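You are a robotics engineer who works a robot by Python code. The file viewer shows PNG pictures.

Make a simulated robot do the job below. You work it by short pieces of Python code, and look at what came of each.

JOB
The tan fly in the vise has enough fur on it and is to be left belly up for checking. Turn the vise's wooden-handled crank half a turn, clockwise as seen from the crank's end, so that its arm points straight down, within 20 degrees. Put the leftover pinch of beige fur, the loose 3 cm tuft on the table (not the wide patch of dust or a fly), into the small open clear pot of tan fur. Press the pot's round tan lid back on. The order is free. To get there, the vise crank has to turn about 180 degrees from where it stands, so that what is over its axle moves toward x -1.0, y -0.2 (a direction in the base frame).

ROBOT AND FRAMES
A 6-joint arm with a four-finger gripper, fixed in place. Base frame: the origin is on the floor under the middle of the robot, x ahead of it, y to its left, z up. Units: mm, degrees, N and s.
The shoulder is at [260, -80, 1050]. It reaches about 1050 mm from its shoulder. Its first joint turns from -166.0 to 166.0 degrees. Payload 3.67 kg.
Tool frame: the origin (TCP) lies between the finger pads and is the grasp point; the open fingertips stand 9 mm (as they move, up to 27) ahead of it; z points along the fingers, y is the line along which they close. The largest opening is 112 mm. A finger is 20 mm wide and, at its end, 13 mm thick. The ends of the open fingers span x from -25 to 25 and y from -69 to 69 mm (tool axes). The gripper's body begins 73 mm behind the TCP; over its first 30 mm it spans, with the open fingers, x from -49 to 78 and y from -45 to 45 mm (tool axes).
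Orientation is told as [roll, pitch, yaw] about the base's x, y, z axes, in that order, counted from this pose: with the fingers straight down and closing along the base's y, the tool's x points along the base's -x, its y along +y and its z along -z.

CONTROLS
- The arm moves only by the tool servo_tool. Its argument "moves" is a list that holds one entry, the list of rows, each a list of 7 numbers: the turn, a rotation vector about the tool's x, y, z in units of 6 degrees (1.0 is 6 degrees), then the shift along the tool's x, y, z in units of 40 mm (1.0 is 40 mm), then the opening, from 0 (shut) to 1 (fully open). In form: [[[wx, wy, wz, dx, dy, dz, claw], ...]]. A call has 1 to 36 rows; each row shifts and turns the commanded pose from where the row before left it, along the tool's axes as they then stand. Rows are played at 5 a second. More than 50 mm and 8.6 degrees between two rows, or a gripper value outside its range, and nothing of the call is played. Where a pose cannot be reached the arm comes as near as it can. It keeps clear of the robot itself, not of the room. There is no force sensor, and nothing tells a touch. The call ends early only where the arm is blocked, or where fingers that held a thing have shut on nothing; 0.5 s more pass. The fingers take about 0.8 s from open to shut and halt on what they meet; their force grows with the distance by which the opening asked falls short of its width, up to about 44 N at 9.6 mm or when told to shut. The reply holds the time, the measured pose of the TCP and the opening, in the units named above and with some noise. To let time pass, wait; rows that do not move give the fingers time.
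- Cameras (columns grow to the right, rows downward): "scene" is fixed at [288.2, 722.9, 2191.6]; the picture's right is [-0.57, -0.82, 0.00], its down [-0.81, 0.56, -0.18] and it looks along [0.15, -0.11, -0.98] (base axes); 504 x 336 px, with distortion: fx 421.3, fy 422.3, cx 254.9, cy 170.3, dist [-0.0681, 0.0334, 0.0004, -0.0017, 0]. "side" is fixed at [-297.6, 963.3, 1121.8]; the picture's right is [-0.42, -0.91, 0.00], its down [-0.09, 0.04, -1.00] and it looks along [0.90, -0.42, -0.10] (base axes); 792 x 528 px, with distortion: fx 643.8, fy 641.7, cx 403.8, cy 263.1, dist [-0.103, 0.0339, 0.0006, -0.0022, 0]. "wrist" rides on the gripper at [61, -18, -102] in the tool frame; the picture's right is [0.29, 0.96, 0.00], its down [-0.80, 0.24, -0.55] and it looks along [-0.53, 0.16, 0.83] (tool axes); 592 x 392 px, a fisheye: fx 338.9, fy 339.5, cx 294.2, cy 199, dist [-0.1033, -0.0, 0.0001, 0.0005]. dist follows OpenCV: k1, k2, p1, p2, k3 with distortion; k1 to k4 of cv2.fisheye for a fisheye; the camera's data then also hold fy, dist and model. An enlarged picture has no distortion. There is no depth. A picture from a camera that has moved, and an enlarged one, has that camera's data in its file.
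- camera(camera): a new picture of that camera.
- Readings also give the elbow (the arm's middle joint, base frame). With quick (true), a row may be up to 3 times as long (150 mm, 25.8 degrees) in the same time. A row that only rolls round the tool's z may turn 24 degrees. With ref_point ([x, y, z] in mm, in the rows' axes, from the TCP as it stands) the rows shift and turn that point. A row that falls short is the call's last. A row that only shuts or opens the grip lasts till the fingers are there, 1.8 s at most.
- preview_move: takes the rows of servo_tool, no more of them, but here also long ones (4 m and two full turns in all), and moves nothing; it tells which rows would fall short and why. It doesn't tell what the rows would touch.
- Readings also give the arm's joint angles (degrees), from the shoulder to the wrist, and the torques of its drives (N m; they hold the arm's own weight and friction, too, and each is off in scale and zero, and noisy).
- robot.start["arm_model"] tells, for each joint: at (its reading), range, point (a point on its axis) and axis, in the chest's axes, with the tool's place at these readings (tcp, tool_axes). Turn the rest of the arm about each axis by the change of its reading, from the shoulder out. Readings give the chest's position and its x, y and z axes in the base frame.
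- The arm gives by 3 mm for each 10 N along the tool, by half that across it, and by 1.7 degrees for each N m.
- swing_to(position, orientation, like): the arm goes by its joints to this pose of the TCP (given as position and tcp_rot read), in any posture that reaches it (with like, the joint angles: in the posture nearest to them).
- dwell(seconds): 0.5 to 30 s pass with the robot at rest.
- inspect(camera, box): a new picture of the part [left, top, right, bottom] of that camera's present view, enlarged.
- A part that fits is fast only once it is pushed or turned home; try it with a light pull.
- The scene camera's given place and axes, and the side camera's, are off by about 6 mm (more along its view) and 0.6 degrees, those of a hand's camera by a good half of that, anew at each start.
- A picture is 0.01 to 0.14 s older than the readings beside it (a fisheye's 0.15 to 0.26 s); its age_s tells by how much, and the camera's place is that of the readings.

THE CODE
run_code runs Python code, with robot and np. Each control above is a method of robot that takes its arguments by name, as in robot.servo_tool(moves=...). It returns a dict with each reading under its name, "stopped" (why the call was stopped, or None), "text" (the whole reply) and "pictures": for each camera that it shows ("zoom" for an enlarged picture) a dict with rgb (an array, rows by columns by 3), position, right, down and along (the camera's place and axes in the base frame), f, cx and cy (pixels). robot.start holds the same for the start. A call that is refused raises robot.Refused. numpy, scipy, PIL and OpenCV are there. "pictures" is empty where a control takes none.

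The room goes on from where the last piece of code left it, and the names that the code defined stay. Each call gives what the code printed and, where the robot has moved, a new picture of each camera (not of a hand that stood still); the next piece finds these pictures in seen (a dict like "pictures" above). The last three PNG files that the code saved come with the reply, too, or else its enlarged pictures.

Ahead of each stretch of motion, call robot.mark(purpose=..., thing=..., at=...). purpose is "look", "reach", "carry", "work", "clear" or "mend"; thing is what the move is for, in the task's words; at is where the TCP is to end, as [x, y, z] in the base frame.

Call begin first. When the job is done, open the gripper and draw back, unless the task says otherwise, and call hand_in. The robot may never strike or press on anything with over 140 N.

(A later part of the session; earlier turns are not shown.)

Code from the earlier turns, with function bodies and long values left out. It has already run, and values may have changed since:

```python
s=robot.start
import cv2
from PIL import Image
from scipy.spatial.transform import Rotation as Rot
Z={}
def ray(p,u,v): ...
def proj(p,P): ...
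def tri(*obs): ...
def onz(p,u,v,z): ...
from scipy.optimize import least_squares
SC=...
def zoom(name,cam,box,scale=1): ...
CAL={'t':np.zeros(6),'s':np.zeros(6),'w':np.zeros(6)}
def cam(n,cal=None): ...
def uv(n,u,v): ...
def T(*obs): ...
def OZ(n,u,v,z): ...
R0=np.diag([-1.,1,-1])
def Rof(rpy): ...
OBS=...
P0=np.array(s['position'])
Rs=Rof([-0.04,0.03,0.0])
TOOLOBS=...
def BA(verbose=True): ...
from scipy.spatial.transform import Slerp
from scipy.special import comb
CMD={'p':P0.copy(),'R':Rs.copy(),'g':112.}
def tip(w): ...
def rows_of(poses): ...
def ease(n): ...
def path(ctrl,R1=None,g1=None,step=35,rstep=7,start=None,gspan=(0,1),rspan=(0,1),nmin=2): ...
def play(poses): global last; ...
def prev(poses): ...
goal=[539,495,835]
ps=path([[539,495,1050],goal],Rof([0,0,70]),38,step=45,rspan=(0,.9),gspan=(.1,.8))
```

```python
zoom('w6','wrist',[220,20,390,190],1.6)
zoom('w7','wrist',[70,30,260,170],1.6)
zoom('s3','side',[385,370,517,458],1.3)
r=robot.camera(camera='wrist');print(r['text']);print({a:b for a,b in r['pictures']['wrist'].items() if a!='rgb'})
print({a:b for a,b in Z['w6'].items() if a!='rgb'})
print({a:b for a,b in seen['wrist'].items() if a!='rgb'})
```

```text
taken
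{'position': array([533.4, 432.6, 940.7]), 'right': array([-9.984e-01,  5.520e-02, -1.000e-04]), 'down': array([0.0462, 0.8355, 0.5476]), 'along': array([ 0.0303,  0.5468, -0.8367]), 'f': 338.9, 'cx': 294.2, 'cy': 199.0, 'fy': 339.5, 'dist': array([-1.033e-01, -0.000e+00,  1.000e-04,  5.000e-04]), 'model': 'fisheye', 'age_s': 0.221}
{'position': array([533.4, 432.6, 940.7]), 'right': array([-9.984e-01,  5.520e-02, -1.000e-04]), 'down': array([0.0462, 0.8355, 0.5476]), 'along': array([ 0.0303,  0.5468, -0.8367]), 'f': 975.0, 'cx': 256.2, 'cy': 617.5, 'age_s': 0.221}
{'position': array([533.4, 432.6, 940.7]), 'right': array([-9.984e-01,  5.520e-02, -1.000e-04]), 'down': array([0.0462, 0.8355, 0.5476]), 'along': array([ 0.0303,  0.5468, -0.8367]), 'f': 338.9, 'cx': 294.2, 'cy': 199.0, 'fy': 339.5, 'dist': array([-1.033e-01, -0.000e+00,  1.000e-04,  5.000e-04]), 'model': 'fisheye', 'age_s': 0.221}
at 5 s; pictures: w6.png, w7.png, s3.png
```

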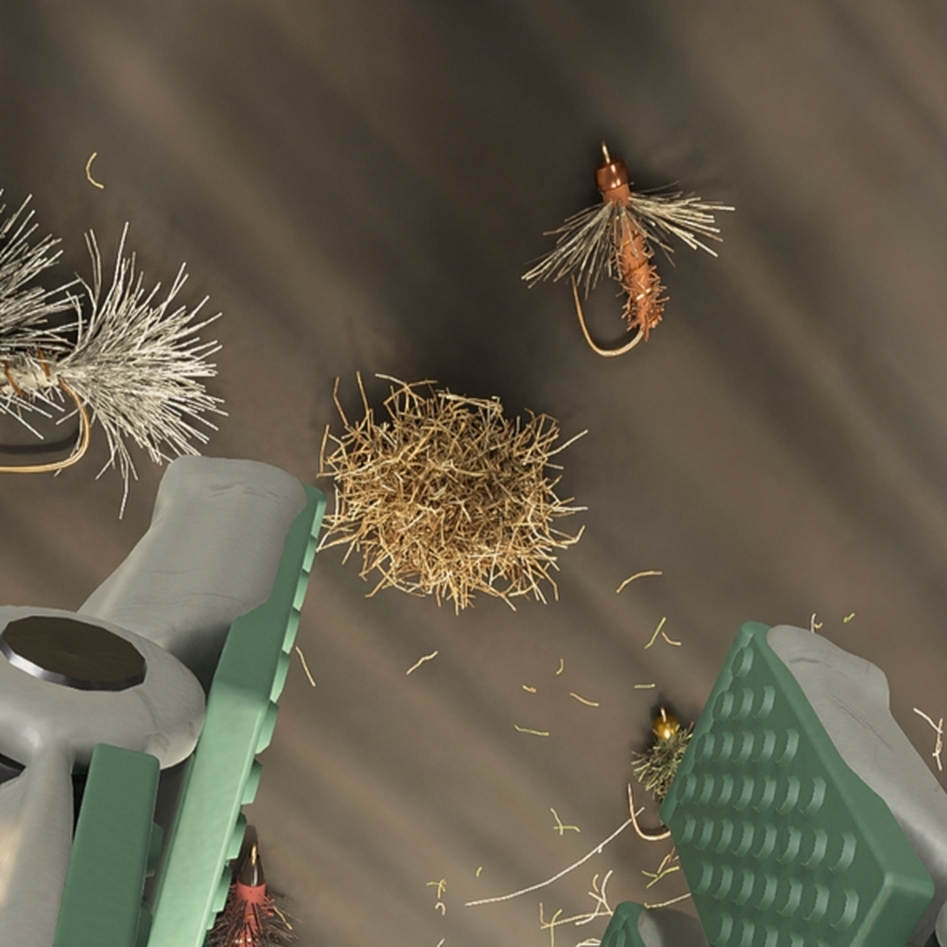

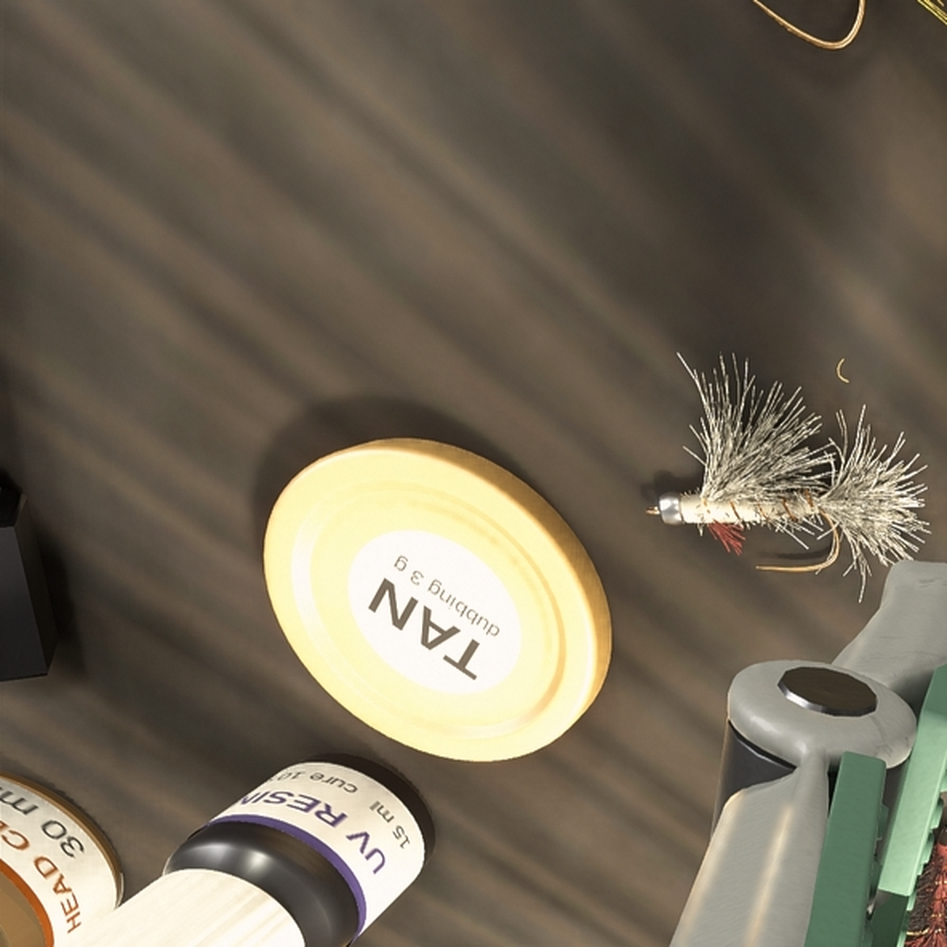

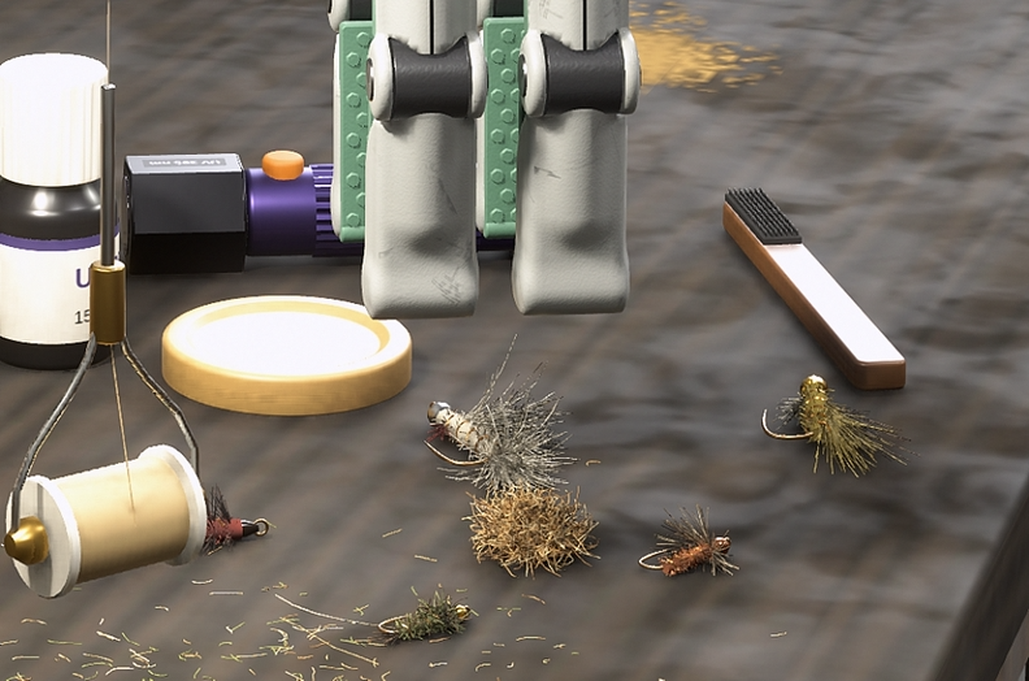

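```python
OBS['red']+= [('w6',254,846),('s3',263,526)]
OBS['orange']+=[('w6',605,147)]
OBS['lid']+=[('w7',434,612)]
OBS['d1']=[('w6',637,577),('s3',532,598),('t1',755,597),('w1',431,233)]
OBS['d2']=[('w6',422,662),('s3',427,559),('t1',677,542)]
OBS['d3']=[('w6',305,667),('s3',391,533),('t1',650,501),('w1',397,352)]
OBS['d4']=[('w6',89,172),('w7',838,371),('s3',590,461),('t1',772,344),('w1',240,354)]
OBS['d5']=[('w6',467,904),('s3',277,596),('t1',591,629),('w1',507,333)]
OBS['whook']=[('w7',757,568),('s3',427,443),('t1',655,348)]
OBS['tuft']=[('w6',447,495),('s3',533,528),('t1',747,511),('w1',373,289)]
OBS.pop('lampsw');OBS.pop('btn')
P1=np.array(last['position']);R1=Rof(last['tcp_rot'])
new=[(P1,R1,n,u,v,q) for n,u,v,q in [('w6',322,487,(25,-19,27)),('w6',752,620,(25,19,27)),('w6',660,815,(5,19,27)),('w6',622,901,(-5,19,27)),('s3',340,243,(-25,-19,27)),('s3',485,239,(5,-19,27))]]
TOOLOBS+=new
BA()
for P,R,n,u,v,q in TOOLOBS:
    o,d=ray(cam(n),*uv(n,u,v));o=R.T@(o-P);d=R.T@d;k=1 if n[0]=='s' else 2
    print(n,q,(o+d*(q[k]-o[k])/d[k]).round(1))
for k,(u,v) in {'tL':(335,480),'tR':(562,505),'tT':(450,400),'tB':(450,595),'whitetail':(222,400),'whitetail2':(160,462),'orhook':(607,355),'orh':(525,278),'green':(660,715),'greenhook':(630,790),'red':(254,846)}.items():
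    q=OZ('w6',u,v,753);print(k,q,(R1.T@(q-P1)).round(1))
```

```text
t [-1.54 -0.27 -1.82 -0.32 -0.22  0.09]
s [-1.74  1.29 -0.88  0.18  0.46 -0.31]
w [-5.   -1.72 -3.06 -0.09  0.29 -0.11]
red [564.4 529.5 751.9] [0.4, 0.6, 0.1, 0.2, 0.3] [0.4 0.5 0.9]
orange [517.6 446.7 752.2] [0.4, 0.3, 0.8, 0.2] [0.4 0.4 0.9]
yellow [588.2 380.3 754.8] [0.3, 0.4, 0.1] [0.6 0.5 1. ]
lid [650.4 480.2 758.2] [0.6, 0.8, 0.3, 0.5] [0.7 0.5 1. ]
bottle [685.8 523.  816.7] [0.2, 0.4, 0.4] [0.7 0.7 1. ]
lTL [437.3 705.8 769.8] [0.6, 0.8, 1.5, 0.6] [0.6 0.8 1.1]
lTR [446.5 650.2 768.9] [0.3, 0.3, 0.5] [0.6 0.7 1. ]
lBR [429.5 647.  769.2] [0.2, 0.1, 0.2] [0.6 0.7 1. ]
lBL [420.2 702.5 768.9] [0.7, 0.4, 1.6, 0.7] [0.7 0.8 1.1]
hookeye [476.6 603.3 937.4] [0.6, 0.7, 0.9] [0.6 0.7 1. ]
sc1 [ 539.3  310.6 1364.1] [0.1, 0.1] [1.4 1.3 1. ]
sc2 [ 501.6  310.3 1364. ] [0.0, 0.0] [1.4 1.3 1. ]
sc3 [ 539.4  310.1 1321.7] [0.0, 0.0] [1.4 1.2 0.9]
sc4 [ 501.2  310.5 1321.8] [0.0, 0.0] [1.3 1.2 0.9]
spool [ 795.6 1008.6 1066.8] [0.1, 0.1] [1.7 1.6 1. ]
stick [491.4 856.2 890.5] [0.1, 0.1] [1.1 1.  1. ]
d1 [512.4 495.3 749.8] [0.4, 0.3, 1.0, 0.8] [0.4 0.4 0.9]
d2 [540.  504.9 750. ] [0.3, 0.3, 0.4] [0.4 0.5 1. ]
d3 [555.1 504.7 750.1] [0.2, 0.2, 0.4, 0.2] [0.4 0.5 1. ]
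d4 [573.8 446.4 750.2] [0.0, 0.2, 0.1, 0.2, 0.2] [0.4 0.4 1. ]
d5 [535.3 541.4 750.1] [0.3, 0.2, 1.4, 1.1] [0.4 0.5 0.9]
whook [593.  476.5 752.7] [0.6, 0.3, 0.3] [0.5 0.5 1.1]
tuft [535.9 482.5 754.1] [0.2, 0.3, 0.5, 0.1] [0.3 0.4 1. ]
w4 (25, -56, 9) [ 25.1 -55.8   9. ]
w4 (5, -56, 9) [  5.3 -55.5   9. ]
w4 (-5, -56, 9) [ -4.7 -55.8   9. ]
w4 (-25, -56, 9) [-24.3 -55.6   9. ]
w5 (25, 56, 9) [25. 56.  9.]
w5 (5, 56, 9) [ 5.4 56.   9. ]
w5 (-5, 56, 9) [-4.8 56.3  9. ]
w5 (-25, 56, 9) [-24.9  56.2   9. ]
sg (25, -56, 9) [ 24.9 -56.    9.7]
sg (5, -56, 9) [  5.4 -56.    9.2]
sg (-5, -56, 9) [ -4.4 -56.   10. ]
sg (-25, -56, 9) [-25.  -56.    9.5]
w6 (25, -19, 27) [ 24.8 -19.9  27. ]
w6 (25, 19, 27) [24.6 19.7 27. ]
w6 (5, 19, 27) [ 4.2 19.2 27. ]
w6 (-5, 19, 27) [-5.7 19.2 27. ]
s3 (-25, -19, 27) [-25.2 -19.   25.4]
s3 (5, -19, 27) [  5.  -19.   25.5]
tL [549.2 480.3 753. ] [ 10.1 -16.8  82.7]
tR [522.1 484.7 753. ] [15.2 10.2 82.7]
tT [535.2 471.9 753. ] [22.8 -6.5 82.7]
tB [536.  495.1 753. ] [ 0.7  0.7 82.6]
whitetail [561.7 470.5 753. ] [ 15.1 -31.9  82.7]
whitetail2 [569.8 477.1 753. ] [  6.1 -37.2  82.7]
orhook [517.  467.8 753. ] [32.9  9.3 82.8]
orh [526.3 459.2 753. ] [37.8 -2.4 82.8]
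green [509.3 512.6 753. ] [-6.6 31.7 82.5]
greenhook [512.9 523.2 753. ] [-17.8  32.   82.5]
red [564.1 529.  753. ] [-40.7 -14.2  82.4]
at 5 s; pictures: none, as the robot has not moved
```

```python
def sync():
    CMD['p']=np.array(last['position'],float);CMD['R']=Rof(last['tcp_rot'])
sync()
ps=path([[539.3,496.2,800],[539.3,496.2,778.4]],Rof([0,0,70]),34,step=18,gspan=(0,.1))
q,Q,_=ps[-1]
ps+=[(q,Q,26),(q,Q,18),(q,Q,10),(q,Q,10)]
play(ps)
zoom('w8','wrist',[230,50,420,240],1.4)
zoom('s4','side',[385,380,517,468],1.3);
```

```text
t: 7.9
position: [541.4, 498.3, 778.8]
tcp_rot: [0.4, -0.4, 70.2]
grip_width: 14.7
joint angles: [-70.2, 52.3, 0.0, 87.3, 0.4, 39.9, -0.1]
joint torques: [-1.26, -39.96, 0.47, -5.72, -0.86, 0.04, -0.06]
elbow: [382.7, 261.1, 1278.8]
joints allow a turn about the tool's z of: [170.0, -170.0]
chest position: [261.8, 2.5, 1048.9]
chest axes: [[1.0, 0.0, -0.0013], [0.0, 1.0, -0.0014], [0.0013, 0.0014, 1.0]]
stopped None cmd [539.3 496.2 778.4] err [2.1 2.1 0.4]
at 8 s; pictures: scene, wrist, side, w8.png, s4.png
```

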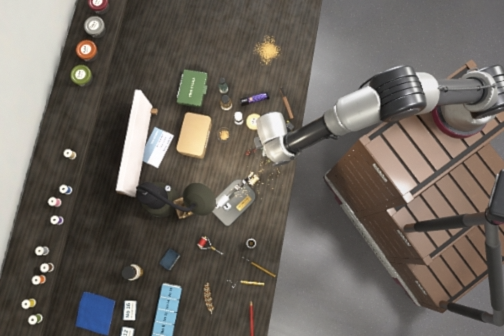

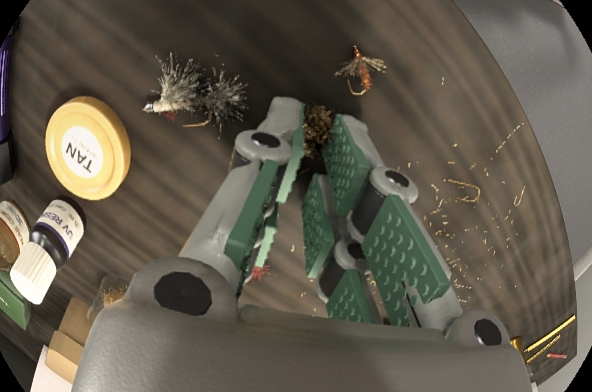

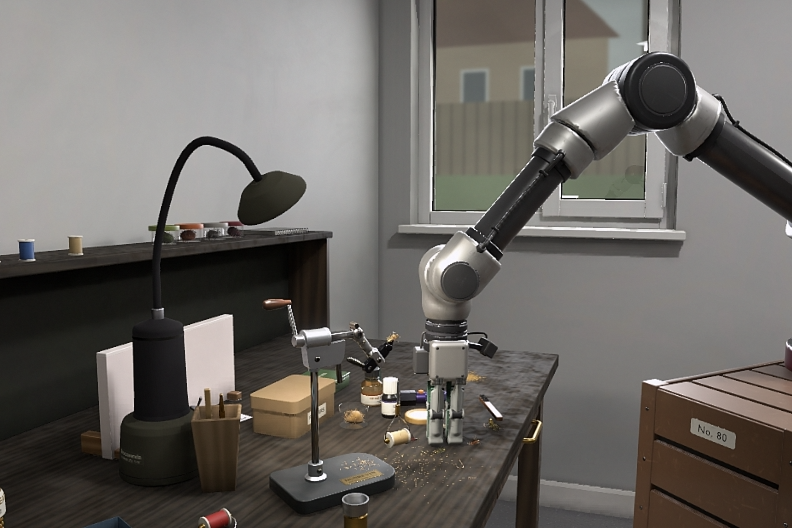

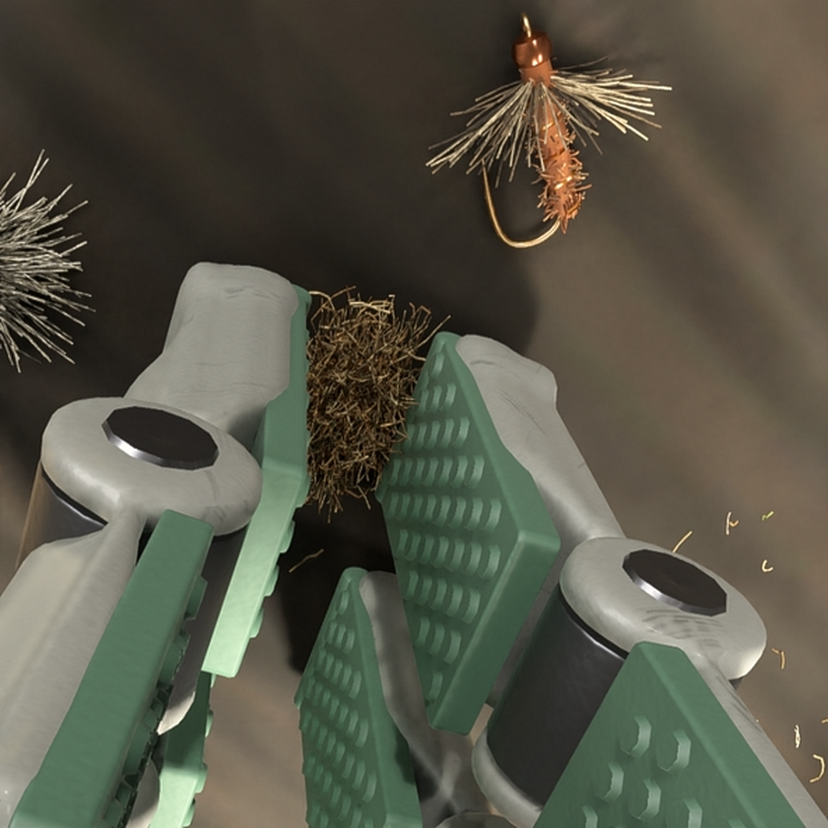

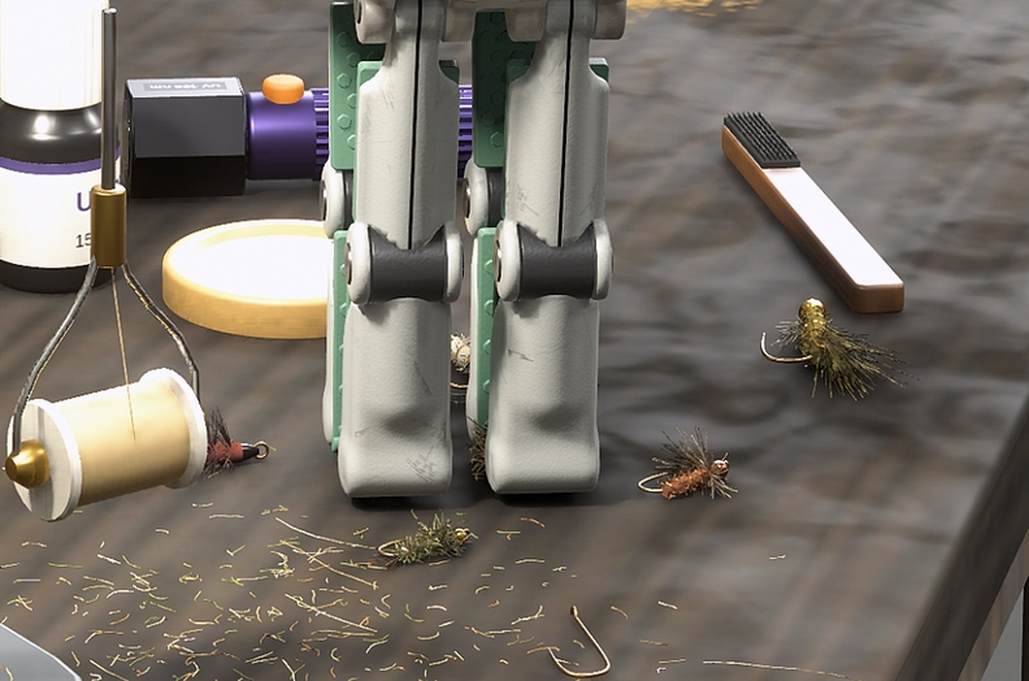

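```python
def circ(c,r,n=72):
    a=np.linspace(0,2*np.pi,n,endpoint=False);return np.array(c,float)+r*np.c_[np.cos(a),np.sin(a),0*a]
def overlay(n,pts,fn=None,crop=None,k=None):
    k=k or SC[n];im=cv2.resize(Z[n]['rgb'],None,fx=k,fy=k,interpolation=cv2.INTER_CUBIC).copy()
    U=(proj(cam(n),pts)+.5)*k-.5
    for u,v in U: cv2.circle(im,(int(round(u*8)),int(round(v*8))),9,(255,0,0),-1,cv2.LINE_AA,3)
    if crop:
        lo=np.maximum(U.min(0)-crop,0).astype(int);hi=(U.max(0)+crop).astype(int);im=im[lo[1]:hi[1],lo[0]:hi[0]]
    Image.fromarray(im).save(fn or 'o_'+n+'.png')
print('pot top',T(('t1',169,345),('w1',482,696),('s2',192,200)))
print('box',T(('sl',549,499),('tc',136,171)),OZ('tc',156,85,812),OZ('tc',139,168,812))
pc=np.array([668.5,596.3])
pts=np.r_[circ([*pc,783],24.7,48),circ([*pc,750],24,48)]
for n in ['t1','w1','s2']: overlay(n,pts,crop=60,k=6 if n!='s2' else 4)
```

```text
pot top (array([668.5, 596.6, 782. ]), [0.5, 1.5, 1.3])
box (array([634.8, 703.5, 813.3]), [0.5, 0.5]) [730.2 602.2 812. ] [636.2 696.6 812. ]
at 8 s; pictures: o_t1.png, o_w1.png, o_s2.png
```

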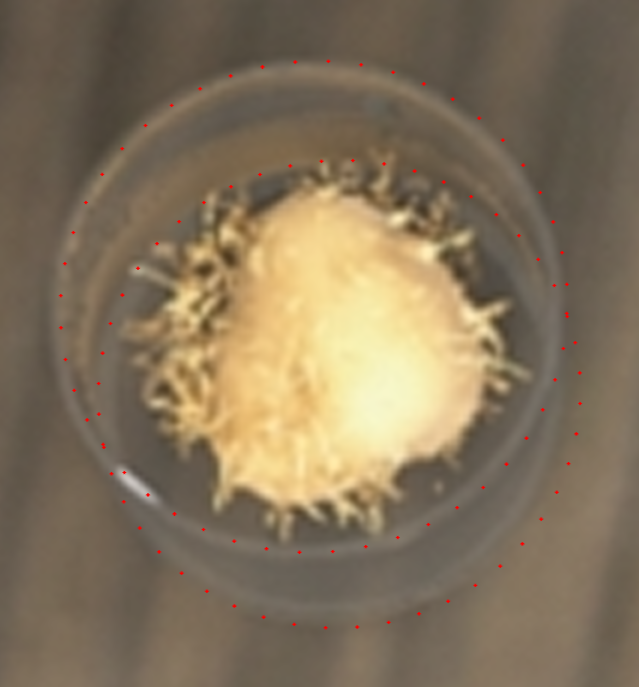

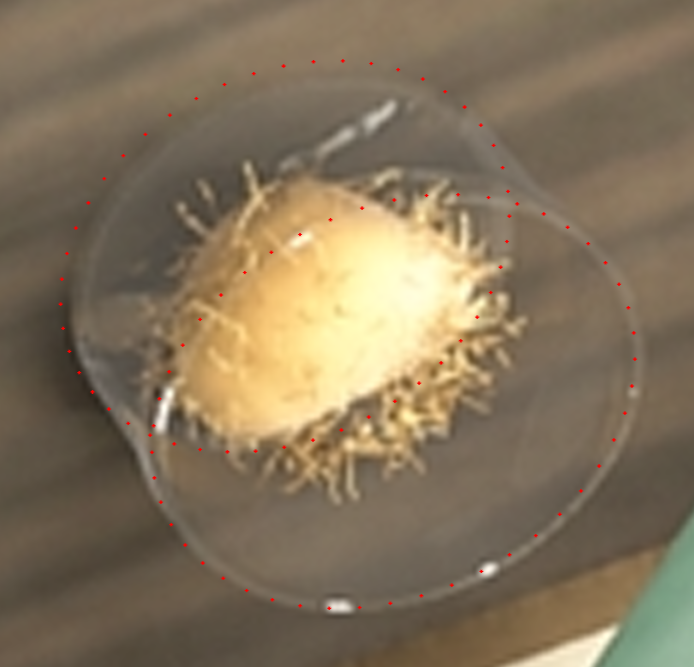

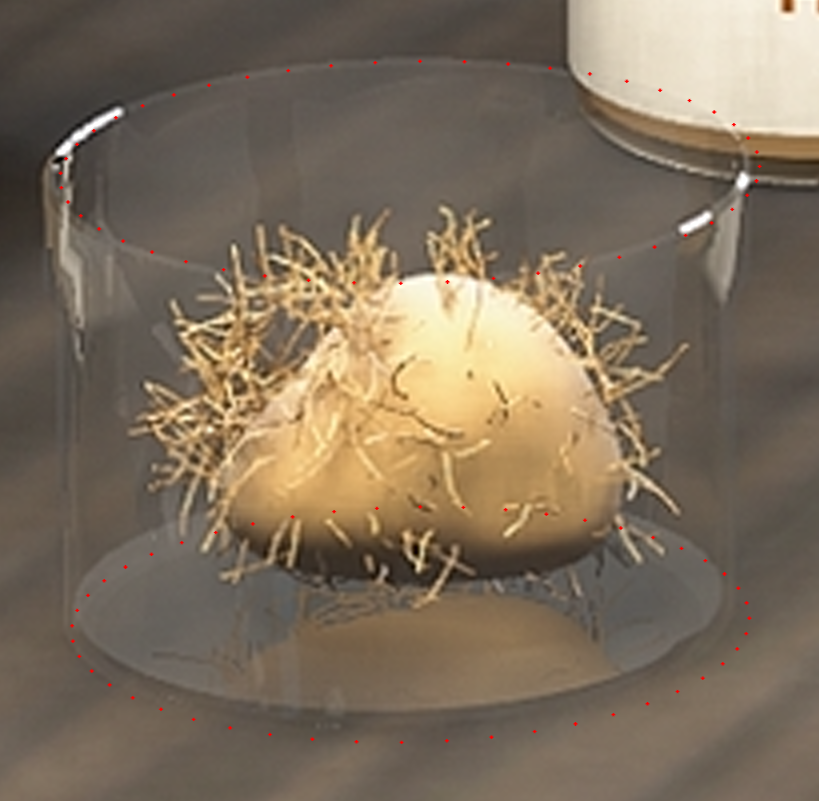

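```python
goal=[676.5,604.7,813.3]
ps=path([[539.3,496.2,865],[672,600,885],goal],Rof([0,0,47]),10,step=28,rspan=(.15,.85))
prev(ps)
robot.mark(purpose='carry',thing='leftover pinch of beige fur',at=goal)
play(ps)
zoom('w9','wrist',[220,40,430,250],1.5)
zoom('s5','side',[300,360,432,448],1.3);
```

```text
14 every row is in reach
t: 11.1
position: [677.1, 604.9, 815.1]
tcp_rot: [0.2, -0.3, 47.0]
grip_width: 14.7
joint angles: [-63.5, 76.1, 0.0, 29.1, 0.2, 74.3, 16.6]
joint torques: [-1.3, -48.78, 0.35, -8.18, -1.22, 0.08, -0.04]
elbow: [445.6, 297.4, 1114.2]
joints allow a turn about the tool's z of: [150.0, -180.0]
chest position: [262.0, 2.8, 1048.8]
chest axes: [[1.0, 0.0, -0.0015], [0.0, 1.0, -0.0017], [0.0015, 0.0017, 1.0]]
stopped None cmd [676.5 604.7 813.3] err [0.6 0.2 1.8]
at 11 s; pictures: scene, wrist, side, w9.png, s5.png
```

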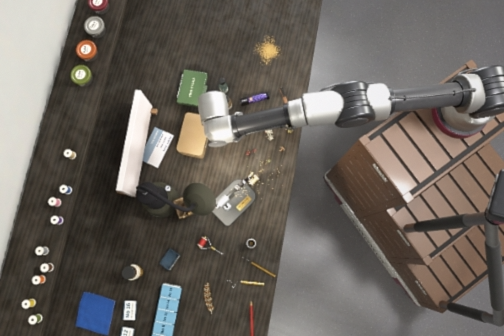

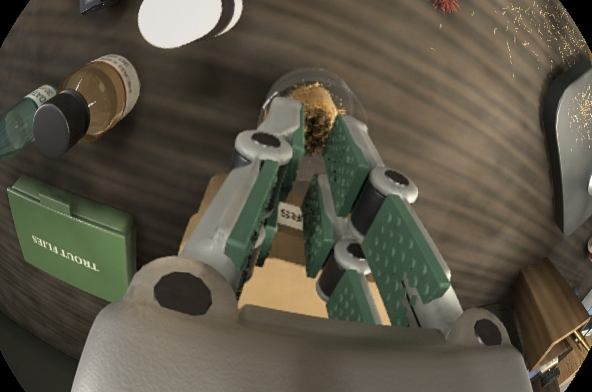

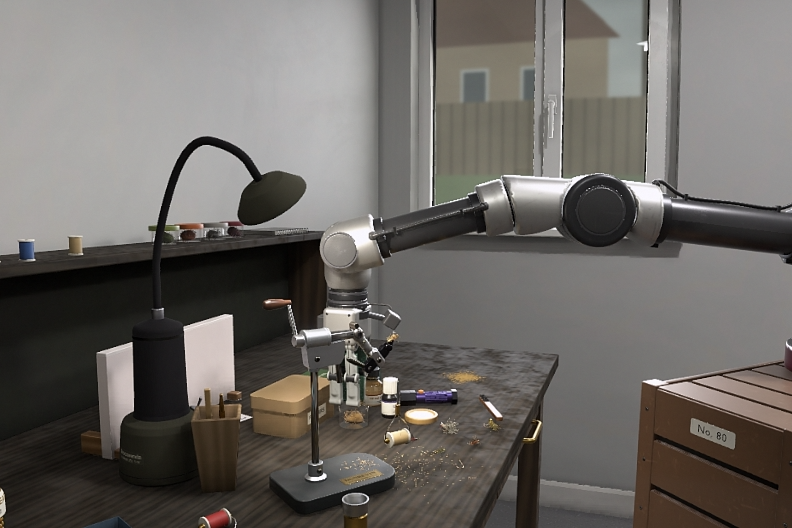

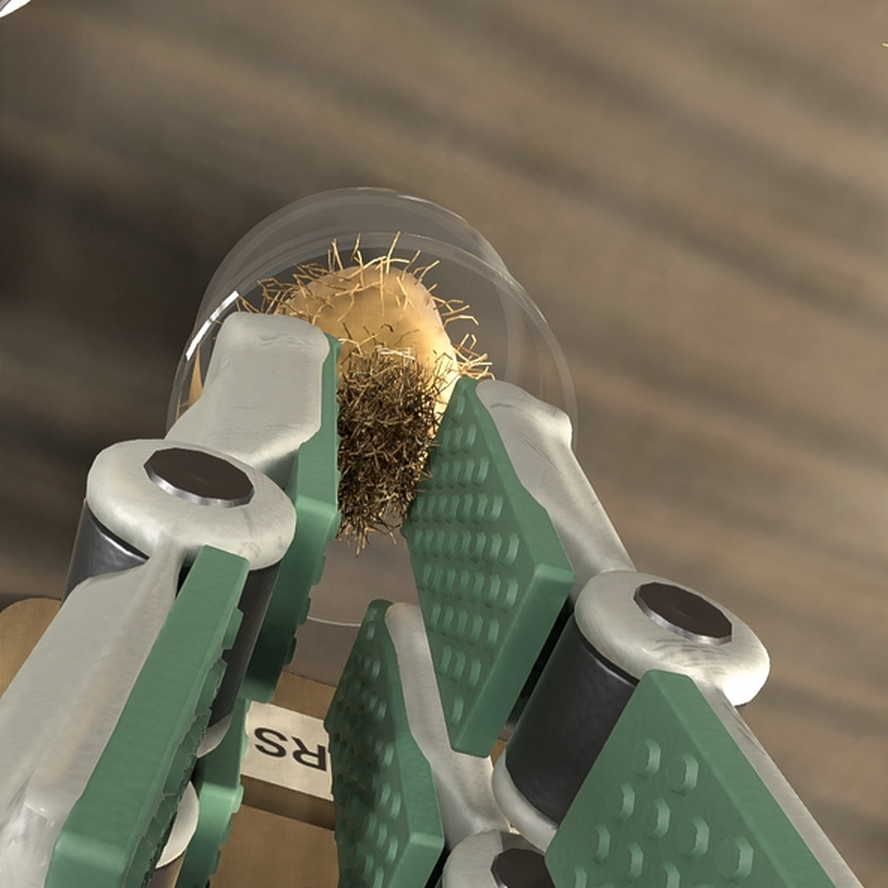

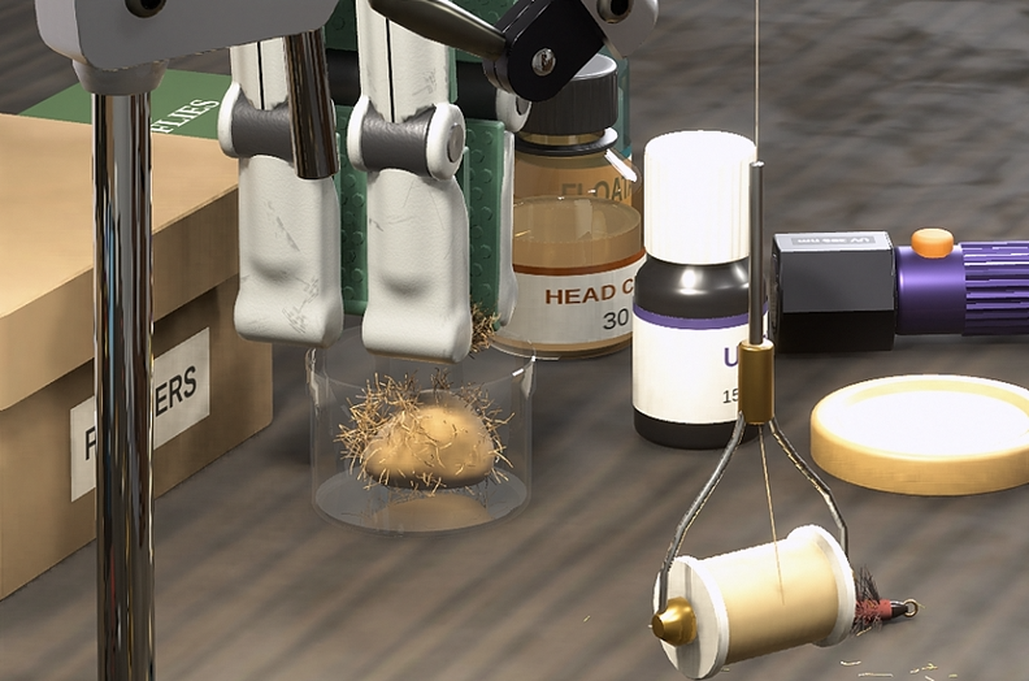

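```python
robot.mark(purpose='clear',thing='leftover pinch of beige fur',at=goal)
q,Q=CMD['p'],CMD['R']
play([(q,Q,22),(q,Q,34),(q,Q,46)])
P2=np.array(last['position']);R2=Rof(last['tcp_rot'])
zoom('w10','wrist',[240,50,390,200],1.6)
zoom('s6','side',[300,360,432,448],1.3);
```

```text
t: 12.9
position: [676.9, 605.3, 814.8]
tcp_rot: [0.3, 0.0, 46.9]
grip_width: 46.0
joint angles: [-63.5, 76.7, 0.0, 27.8, 0.3, 75.2, 16.6]
joint torques: [-1.59, -48.74, 0.38, -8.14, -1.34, 0.1, 0.07]
elbow: [446.5, 301.0, 1106.9]
joints allow a turn about the tool's z of: [150.0, -180.0]
chest position: [261.9, 2.8, 1048.9]
chest axes: [[1.0, 0.0, -0.0015], [0.0, 1.0, -0.0017], [0.0015, 0.0017, 1.0]]
stopped None cmd [676.5 604.7 813.3] err [0.4 0.6 1.5]
at 13 s; pictures: scene, wrist, side, w10.png, s6.png
```

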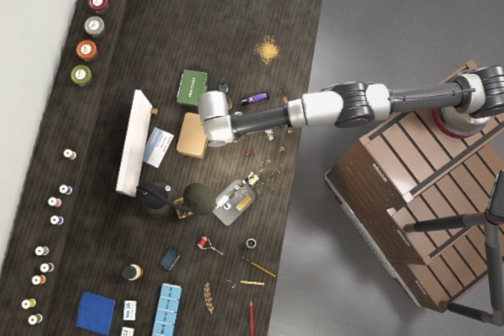

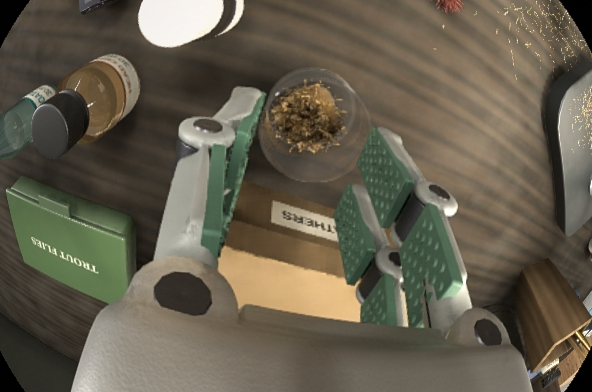

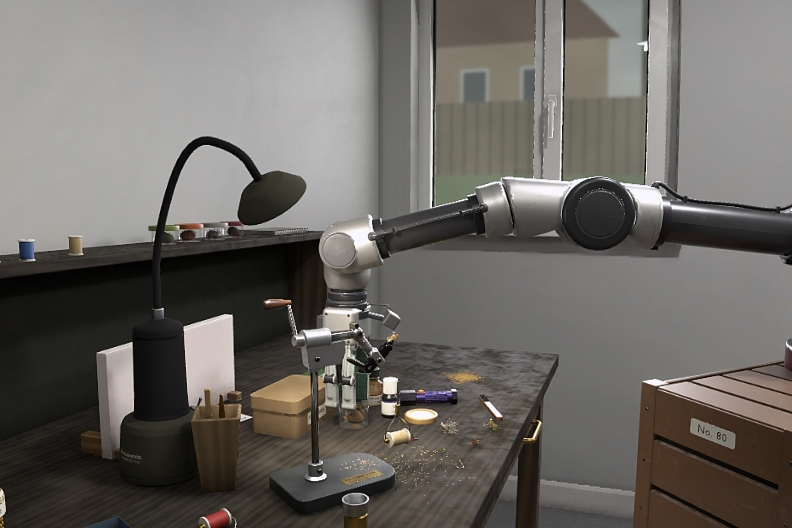

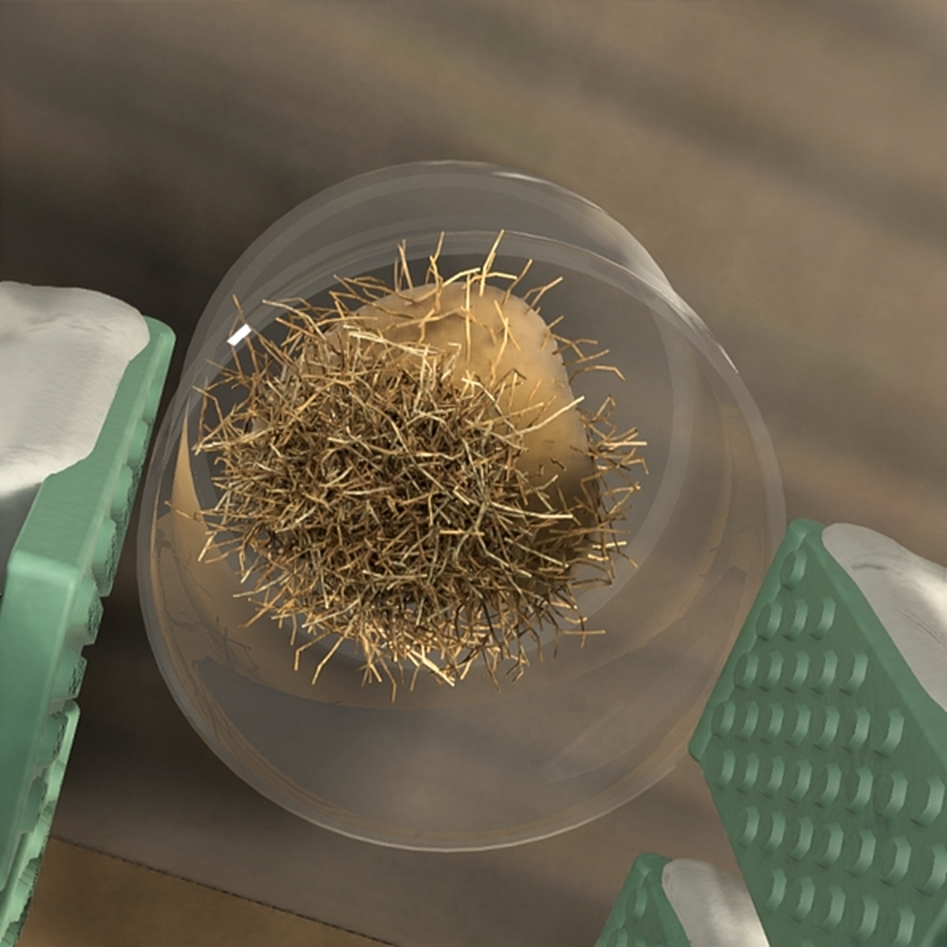

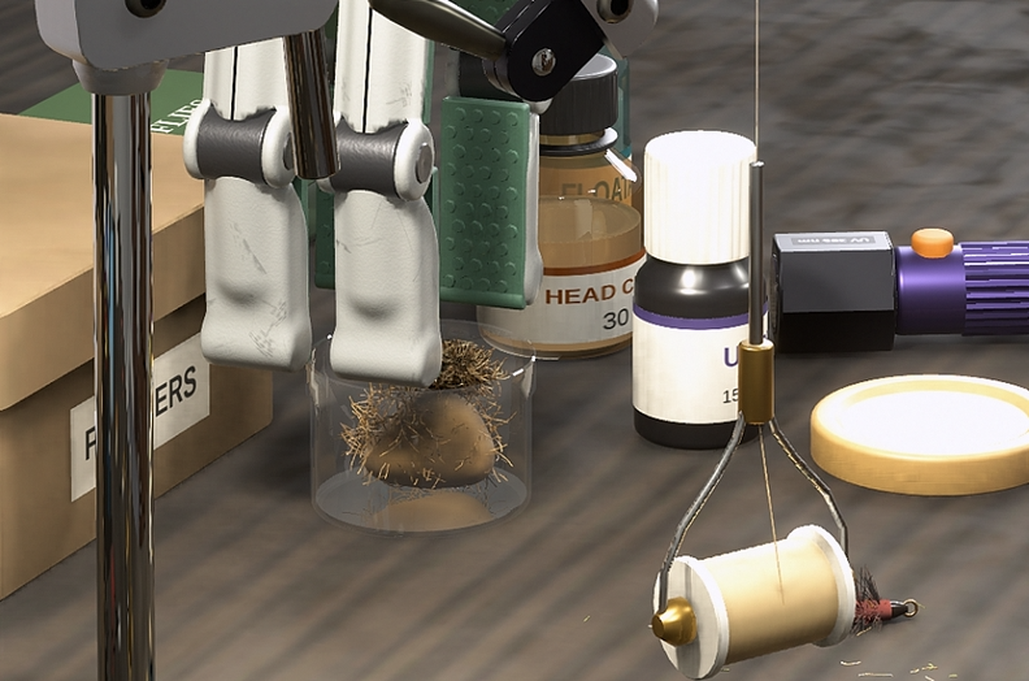

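```python
def fitc(obs,x0,fix={}):
    def res(x):
        r=[]
        for n,pts in obs.items():
            p=cam(n)
            for u,v in pts:
                o,d=ray(p,*uv(n,u,v));q=o+d*(x[2]-o[2])/d[2];e=q[:2]-x[:2];nn=np.r_[e/np.linalg.norm(e),0]
                t=np.cross([0,0,1],nn);m=np.cross(d,t);m/=np.linalg.norm(m)
                r.append((np.linalg.norm(e)-x[3])*abs(m@nn)/(0.15+0.0004*np.linalg.norm(q-o)))
        return np.r_[r,[(x[k]-v)*50 for k,v in fix.items()]]
    o=least_squares(res,x0);return o.x.round(2),np.abs(o.fun).max().round(2)
rim={'w10':[(138,560),(440,231),(620,262),(730,358),(785,520),(445,852),(300,821),(185,714),(620,810)]}
print(fitc(rim,[668,597,783,25],{2:783}),fitc(rim,[668,597,783,25],{3:25}))
print(fitc({**rim,'s2':[(78,200),(190,165),(305,200),(93,186),(288,218)]},[668,597,783,25]))
pts=np.r_[circ([650.4,480.2,760],28,48),circ([650.4,480.2,750],28,48)]
for n in ['t1','w7','s2']: overlay(n,pts,crop=60,k=5 if n=='t1' else 3.5)
for u,v in [(25,497),(55,640),(48,677),(0,470)]: print('torch',OZ('w7',u,v,762))
print('white head',OZ('w7',648,511,753))
```

```text
(array([667.47, 596.09, 783.  ,  24.78]), np.float64(1.58)) (array([667.61, 596.58, 781.8 ,  25.  ]), np.float64(1.6))
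(array([667.45, 596.07, 783.38,  24.71]), np.float64(2.98))
torch [707.9 456.8 762. ]
torch [716.8 480.2 762. ]
torch [722.  486.8 762. ]
torch [709.5 452.5 762. ]
white head [609.9 465.9 753. ]
at 13 s; pictures: o_t1.png, o_w7.png, o_s2.png
```

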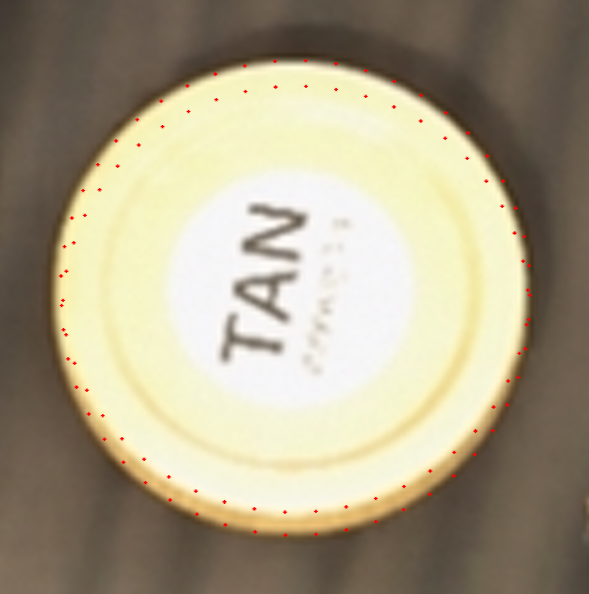

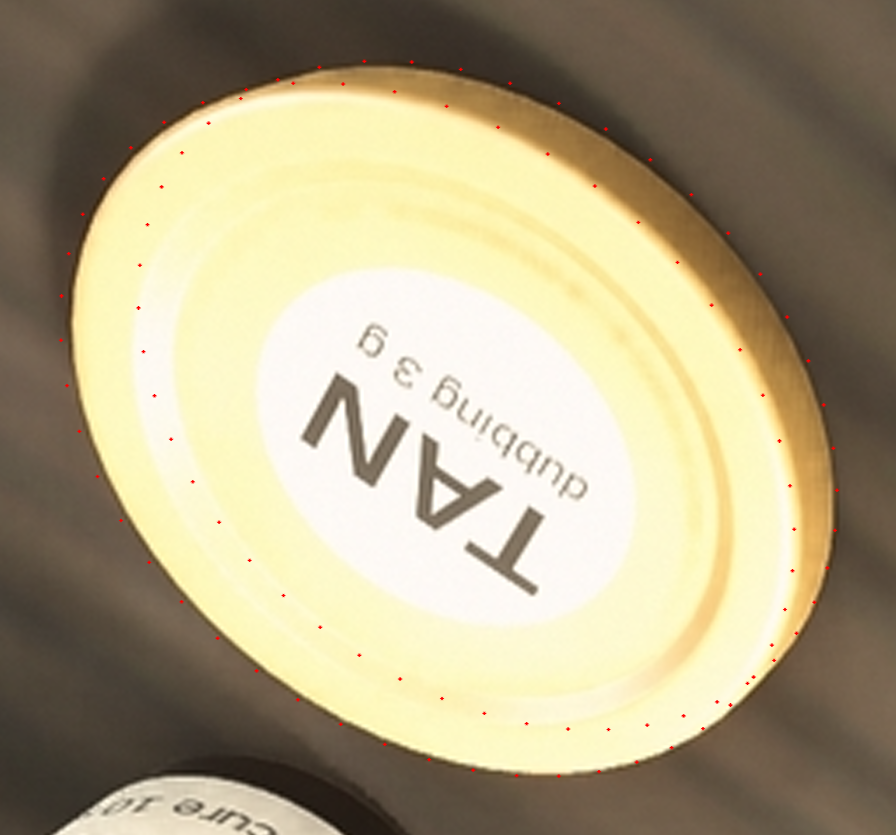

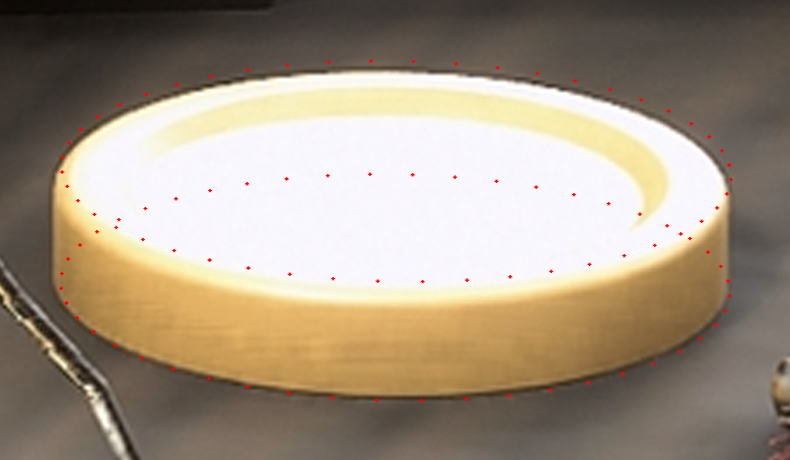

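```python
def fingerpts(p,R,g):
    t=tip(g);L=[]
    for sx in np.linspace(-25,25,6):
        for sy in (-1,1):
            for y in (g/2,g/2+13):
                for z in (t,t-20,t-40): L.append((sx,sy*y,z))
            L.append((sx*1.15,sy*(g/2+22),t-49))
    for x in (-49,0,40,78):
        for y in (-45,0,45): L.append((x,y,-73))
    return p+np.array(L)@R.T
def dcyl(P,c,r,zt):
    a=np.maximum(np.linalg.norm(P[:,:2]-c,axis=1)-r,0);b=np.maximum(P[:,2]-zt,0);return np.hypot(a,b).min()
goal=[649.6,479.4,776.8]
ps=path([[672,598,895],[640,490,915],[649.6,479.4,870],goal],Rof([0,0,48]),68,step=30,gspan=(.1,.6))
print([round(dcyl(fingerpts(*x),[686,523],14,817)) for x in ps])
print([x[0].round().tolist() for x in ps])
prev(ps)
```

```text
[25, 23, 18, 15, 29, 40, 42, 33, 28, 31, 31, 31, 31, 31]
[[676.0, 604.0, 816.0], [676.0, 603.0, 825.0], [674.0, 598.0, 839.0], [670.0, 588.0, 856.0], [666.0, 571.0, 872.0], [659.0, 548.0, 883.0], [653.0, 521.0, 884.0], [650.0, 498.0, 870.0], [649.0, 486.0, 847.0], [649.0, 482.0, 824.0], [649.0, 480.0, 804.0], [650.0, 479.0, 789.0], [650.0, 479.0, 780.0], [650.0, 479.0, 777.0]]
14 every row is in reach
at 13 s; pictures: scene, wrist, side
```

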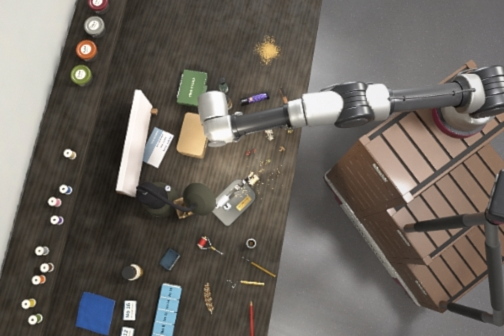

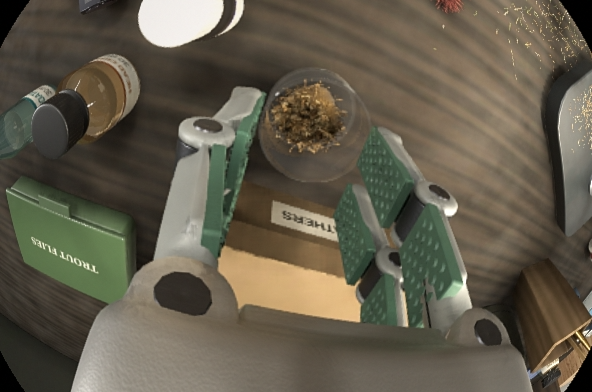

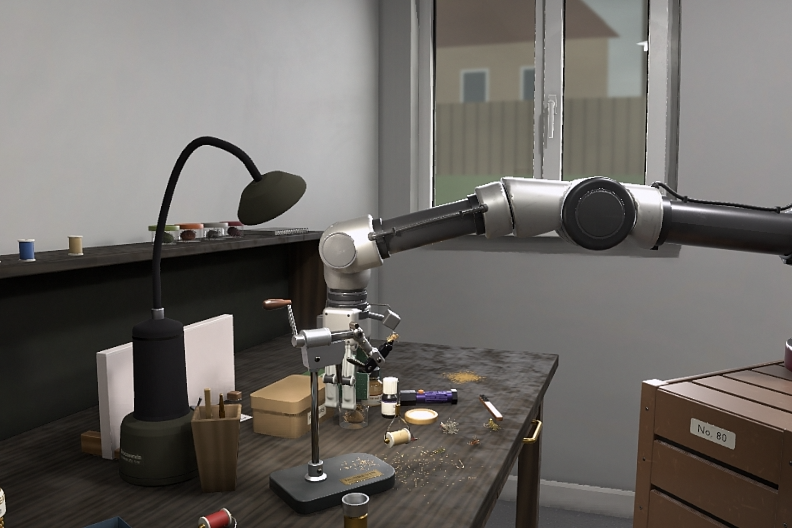

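```python
ps=path([[668,602,900],[636,490,915],[649.6,479.4,870],goal],Rof([0,0,48]),68,step=28,gspan=(.25,.7))
print([round(dcyl(fingerpts(*x),[686,523],14,817)) for x in ps])
robot.mark(purpose='reach',thing="the pot's round tan lid",at=goal)
play(ps)
zoom('w11','wrist',[215,50,415,250],1.6)
zoom('s7','side',[360,370,492,458],1.3);
```

```text
[25, 24, 21, 17, 25, 38, 44, 38, 29, 29, 32, 31, 31, 31, 31]
t: 16.3
position: [651.9, 479.5, 776.4]
tcp_rot: [0.1, 0.1, 47.8]
grip_width: 68.6
joint angles: [-60.8, 57.1, 0.0, 76.8, 0.2, 46.1, 12.8]
joint torques: [-1.59, -42.0, 0.6, -6.44, -1.01, 0.1, -0.02]
elbow: [445.4, 250.7, 1246.4]
joints allow a turn about the tool's z of: [160.0, -180.0]
chest position: [262.0, 2.4, 1048.8]
chest axes: [[1.0, 0.0, -0.0015], [0.0, 1.0, -0.0014], [0.0015, 0.0014, 1.0]]
stopped None cmd [649.6 479.4 776.8] err [ 2.3  0.1 -0.4]
at 16 s; pictures: scene, wrist, side, w11.png, s7.png
```

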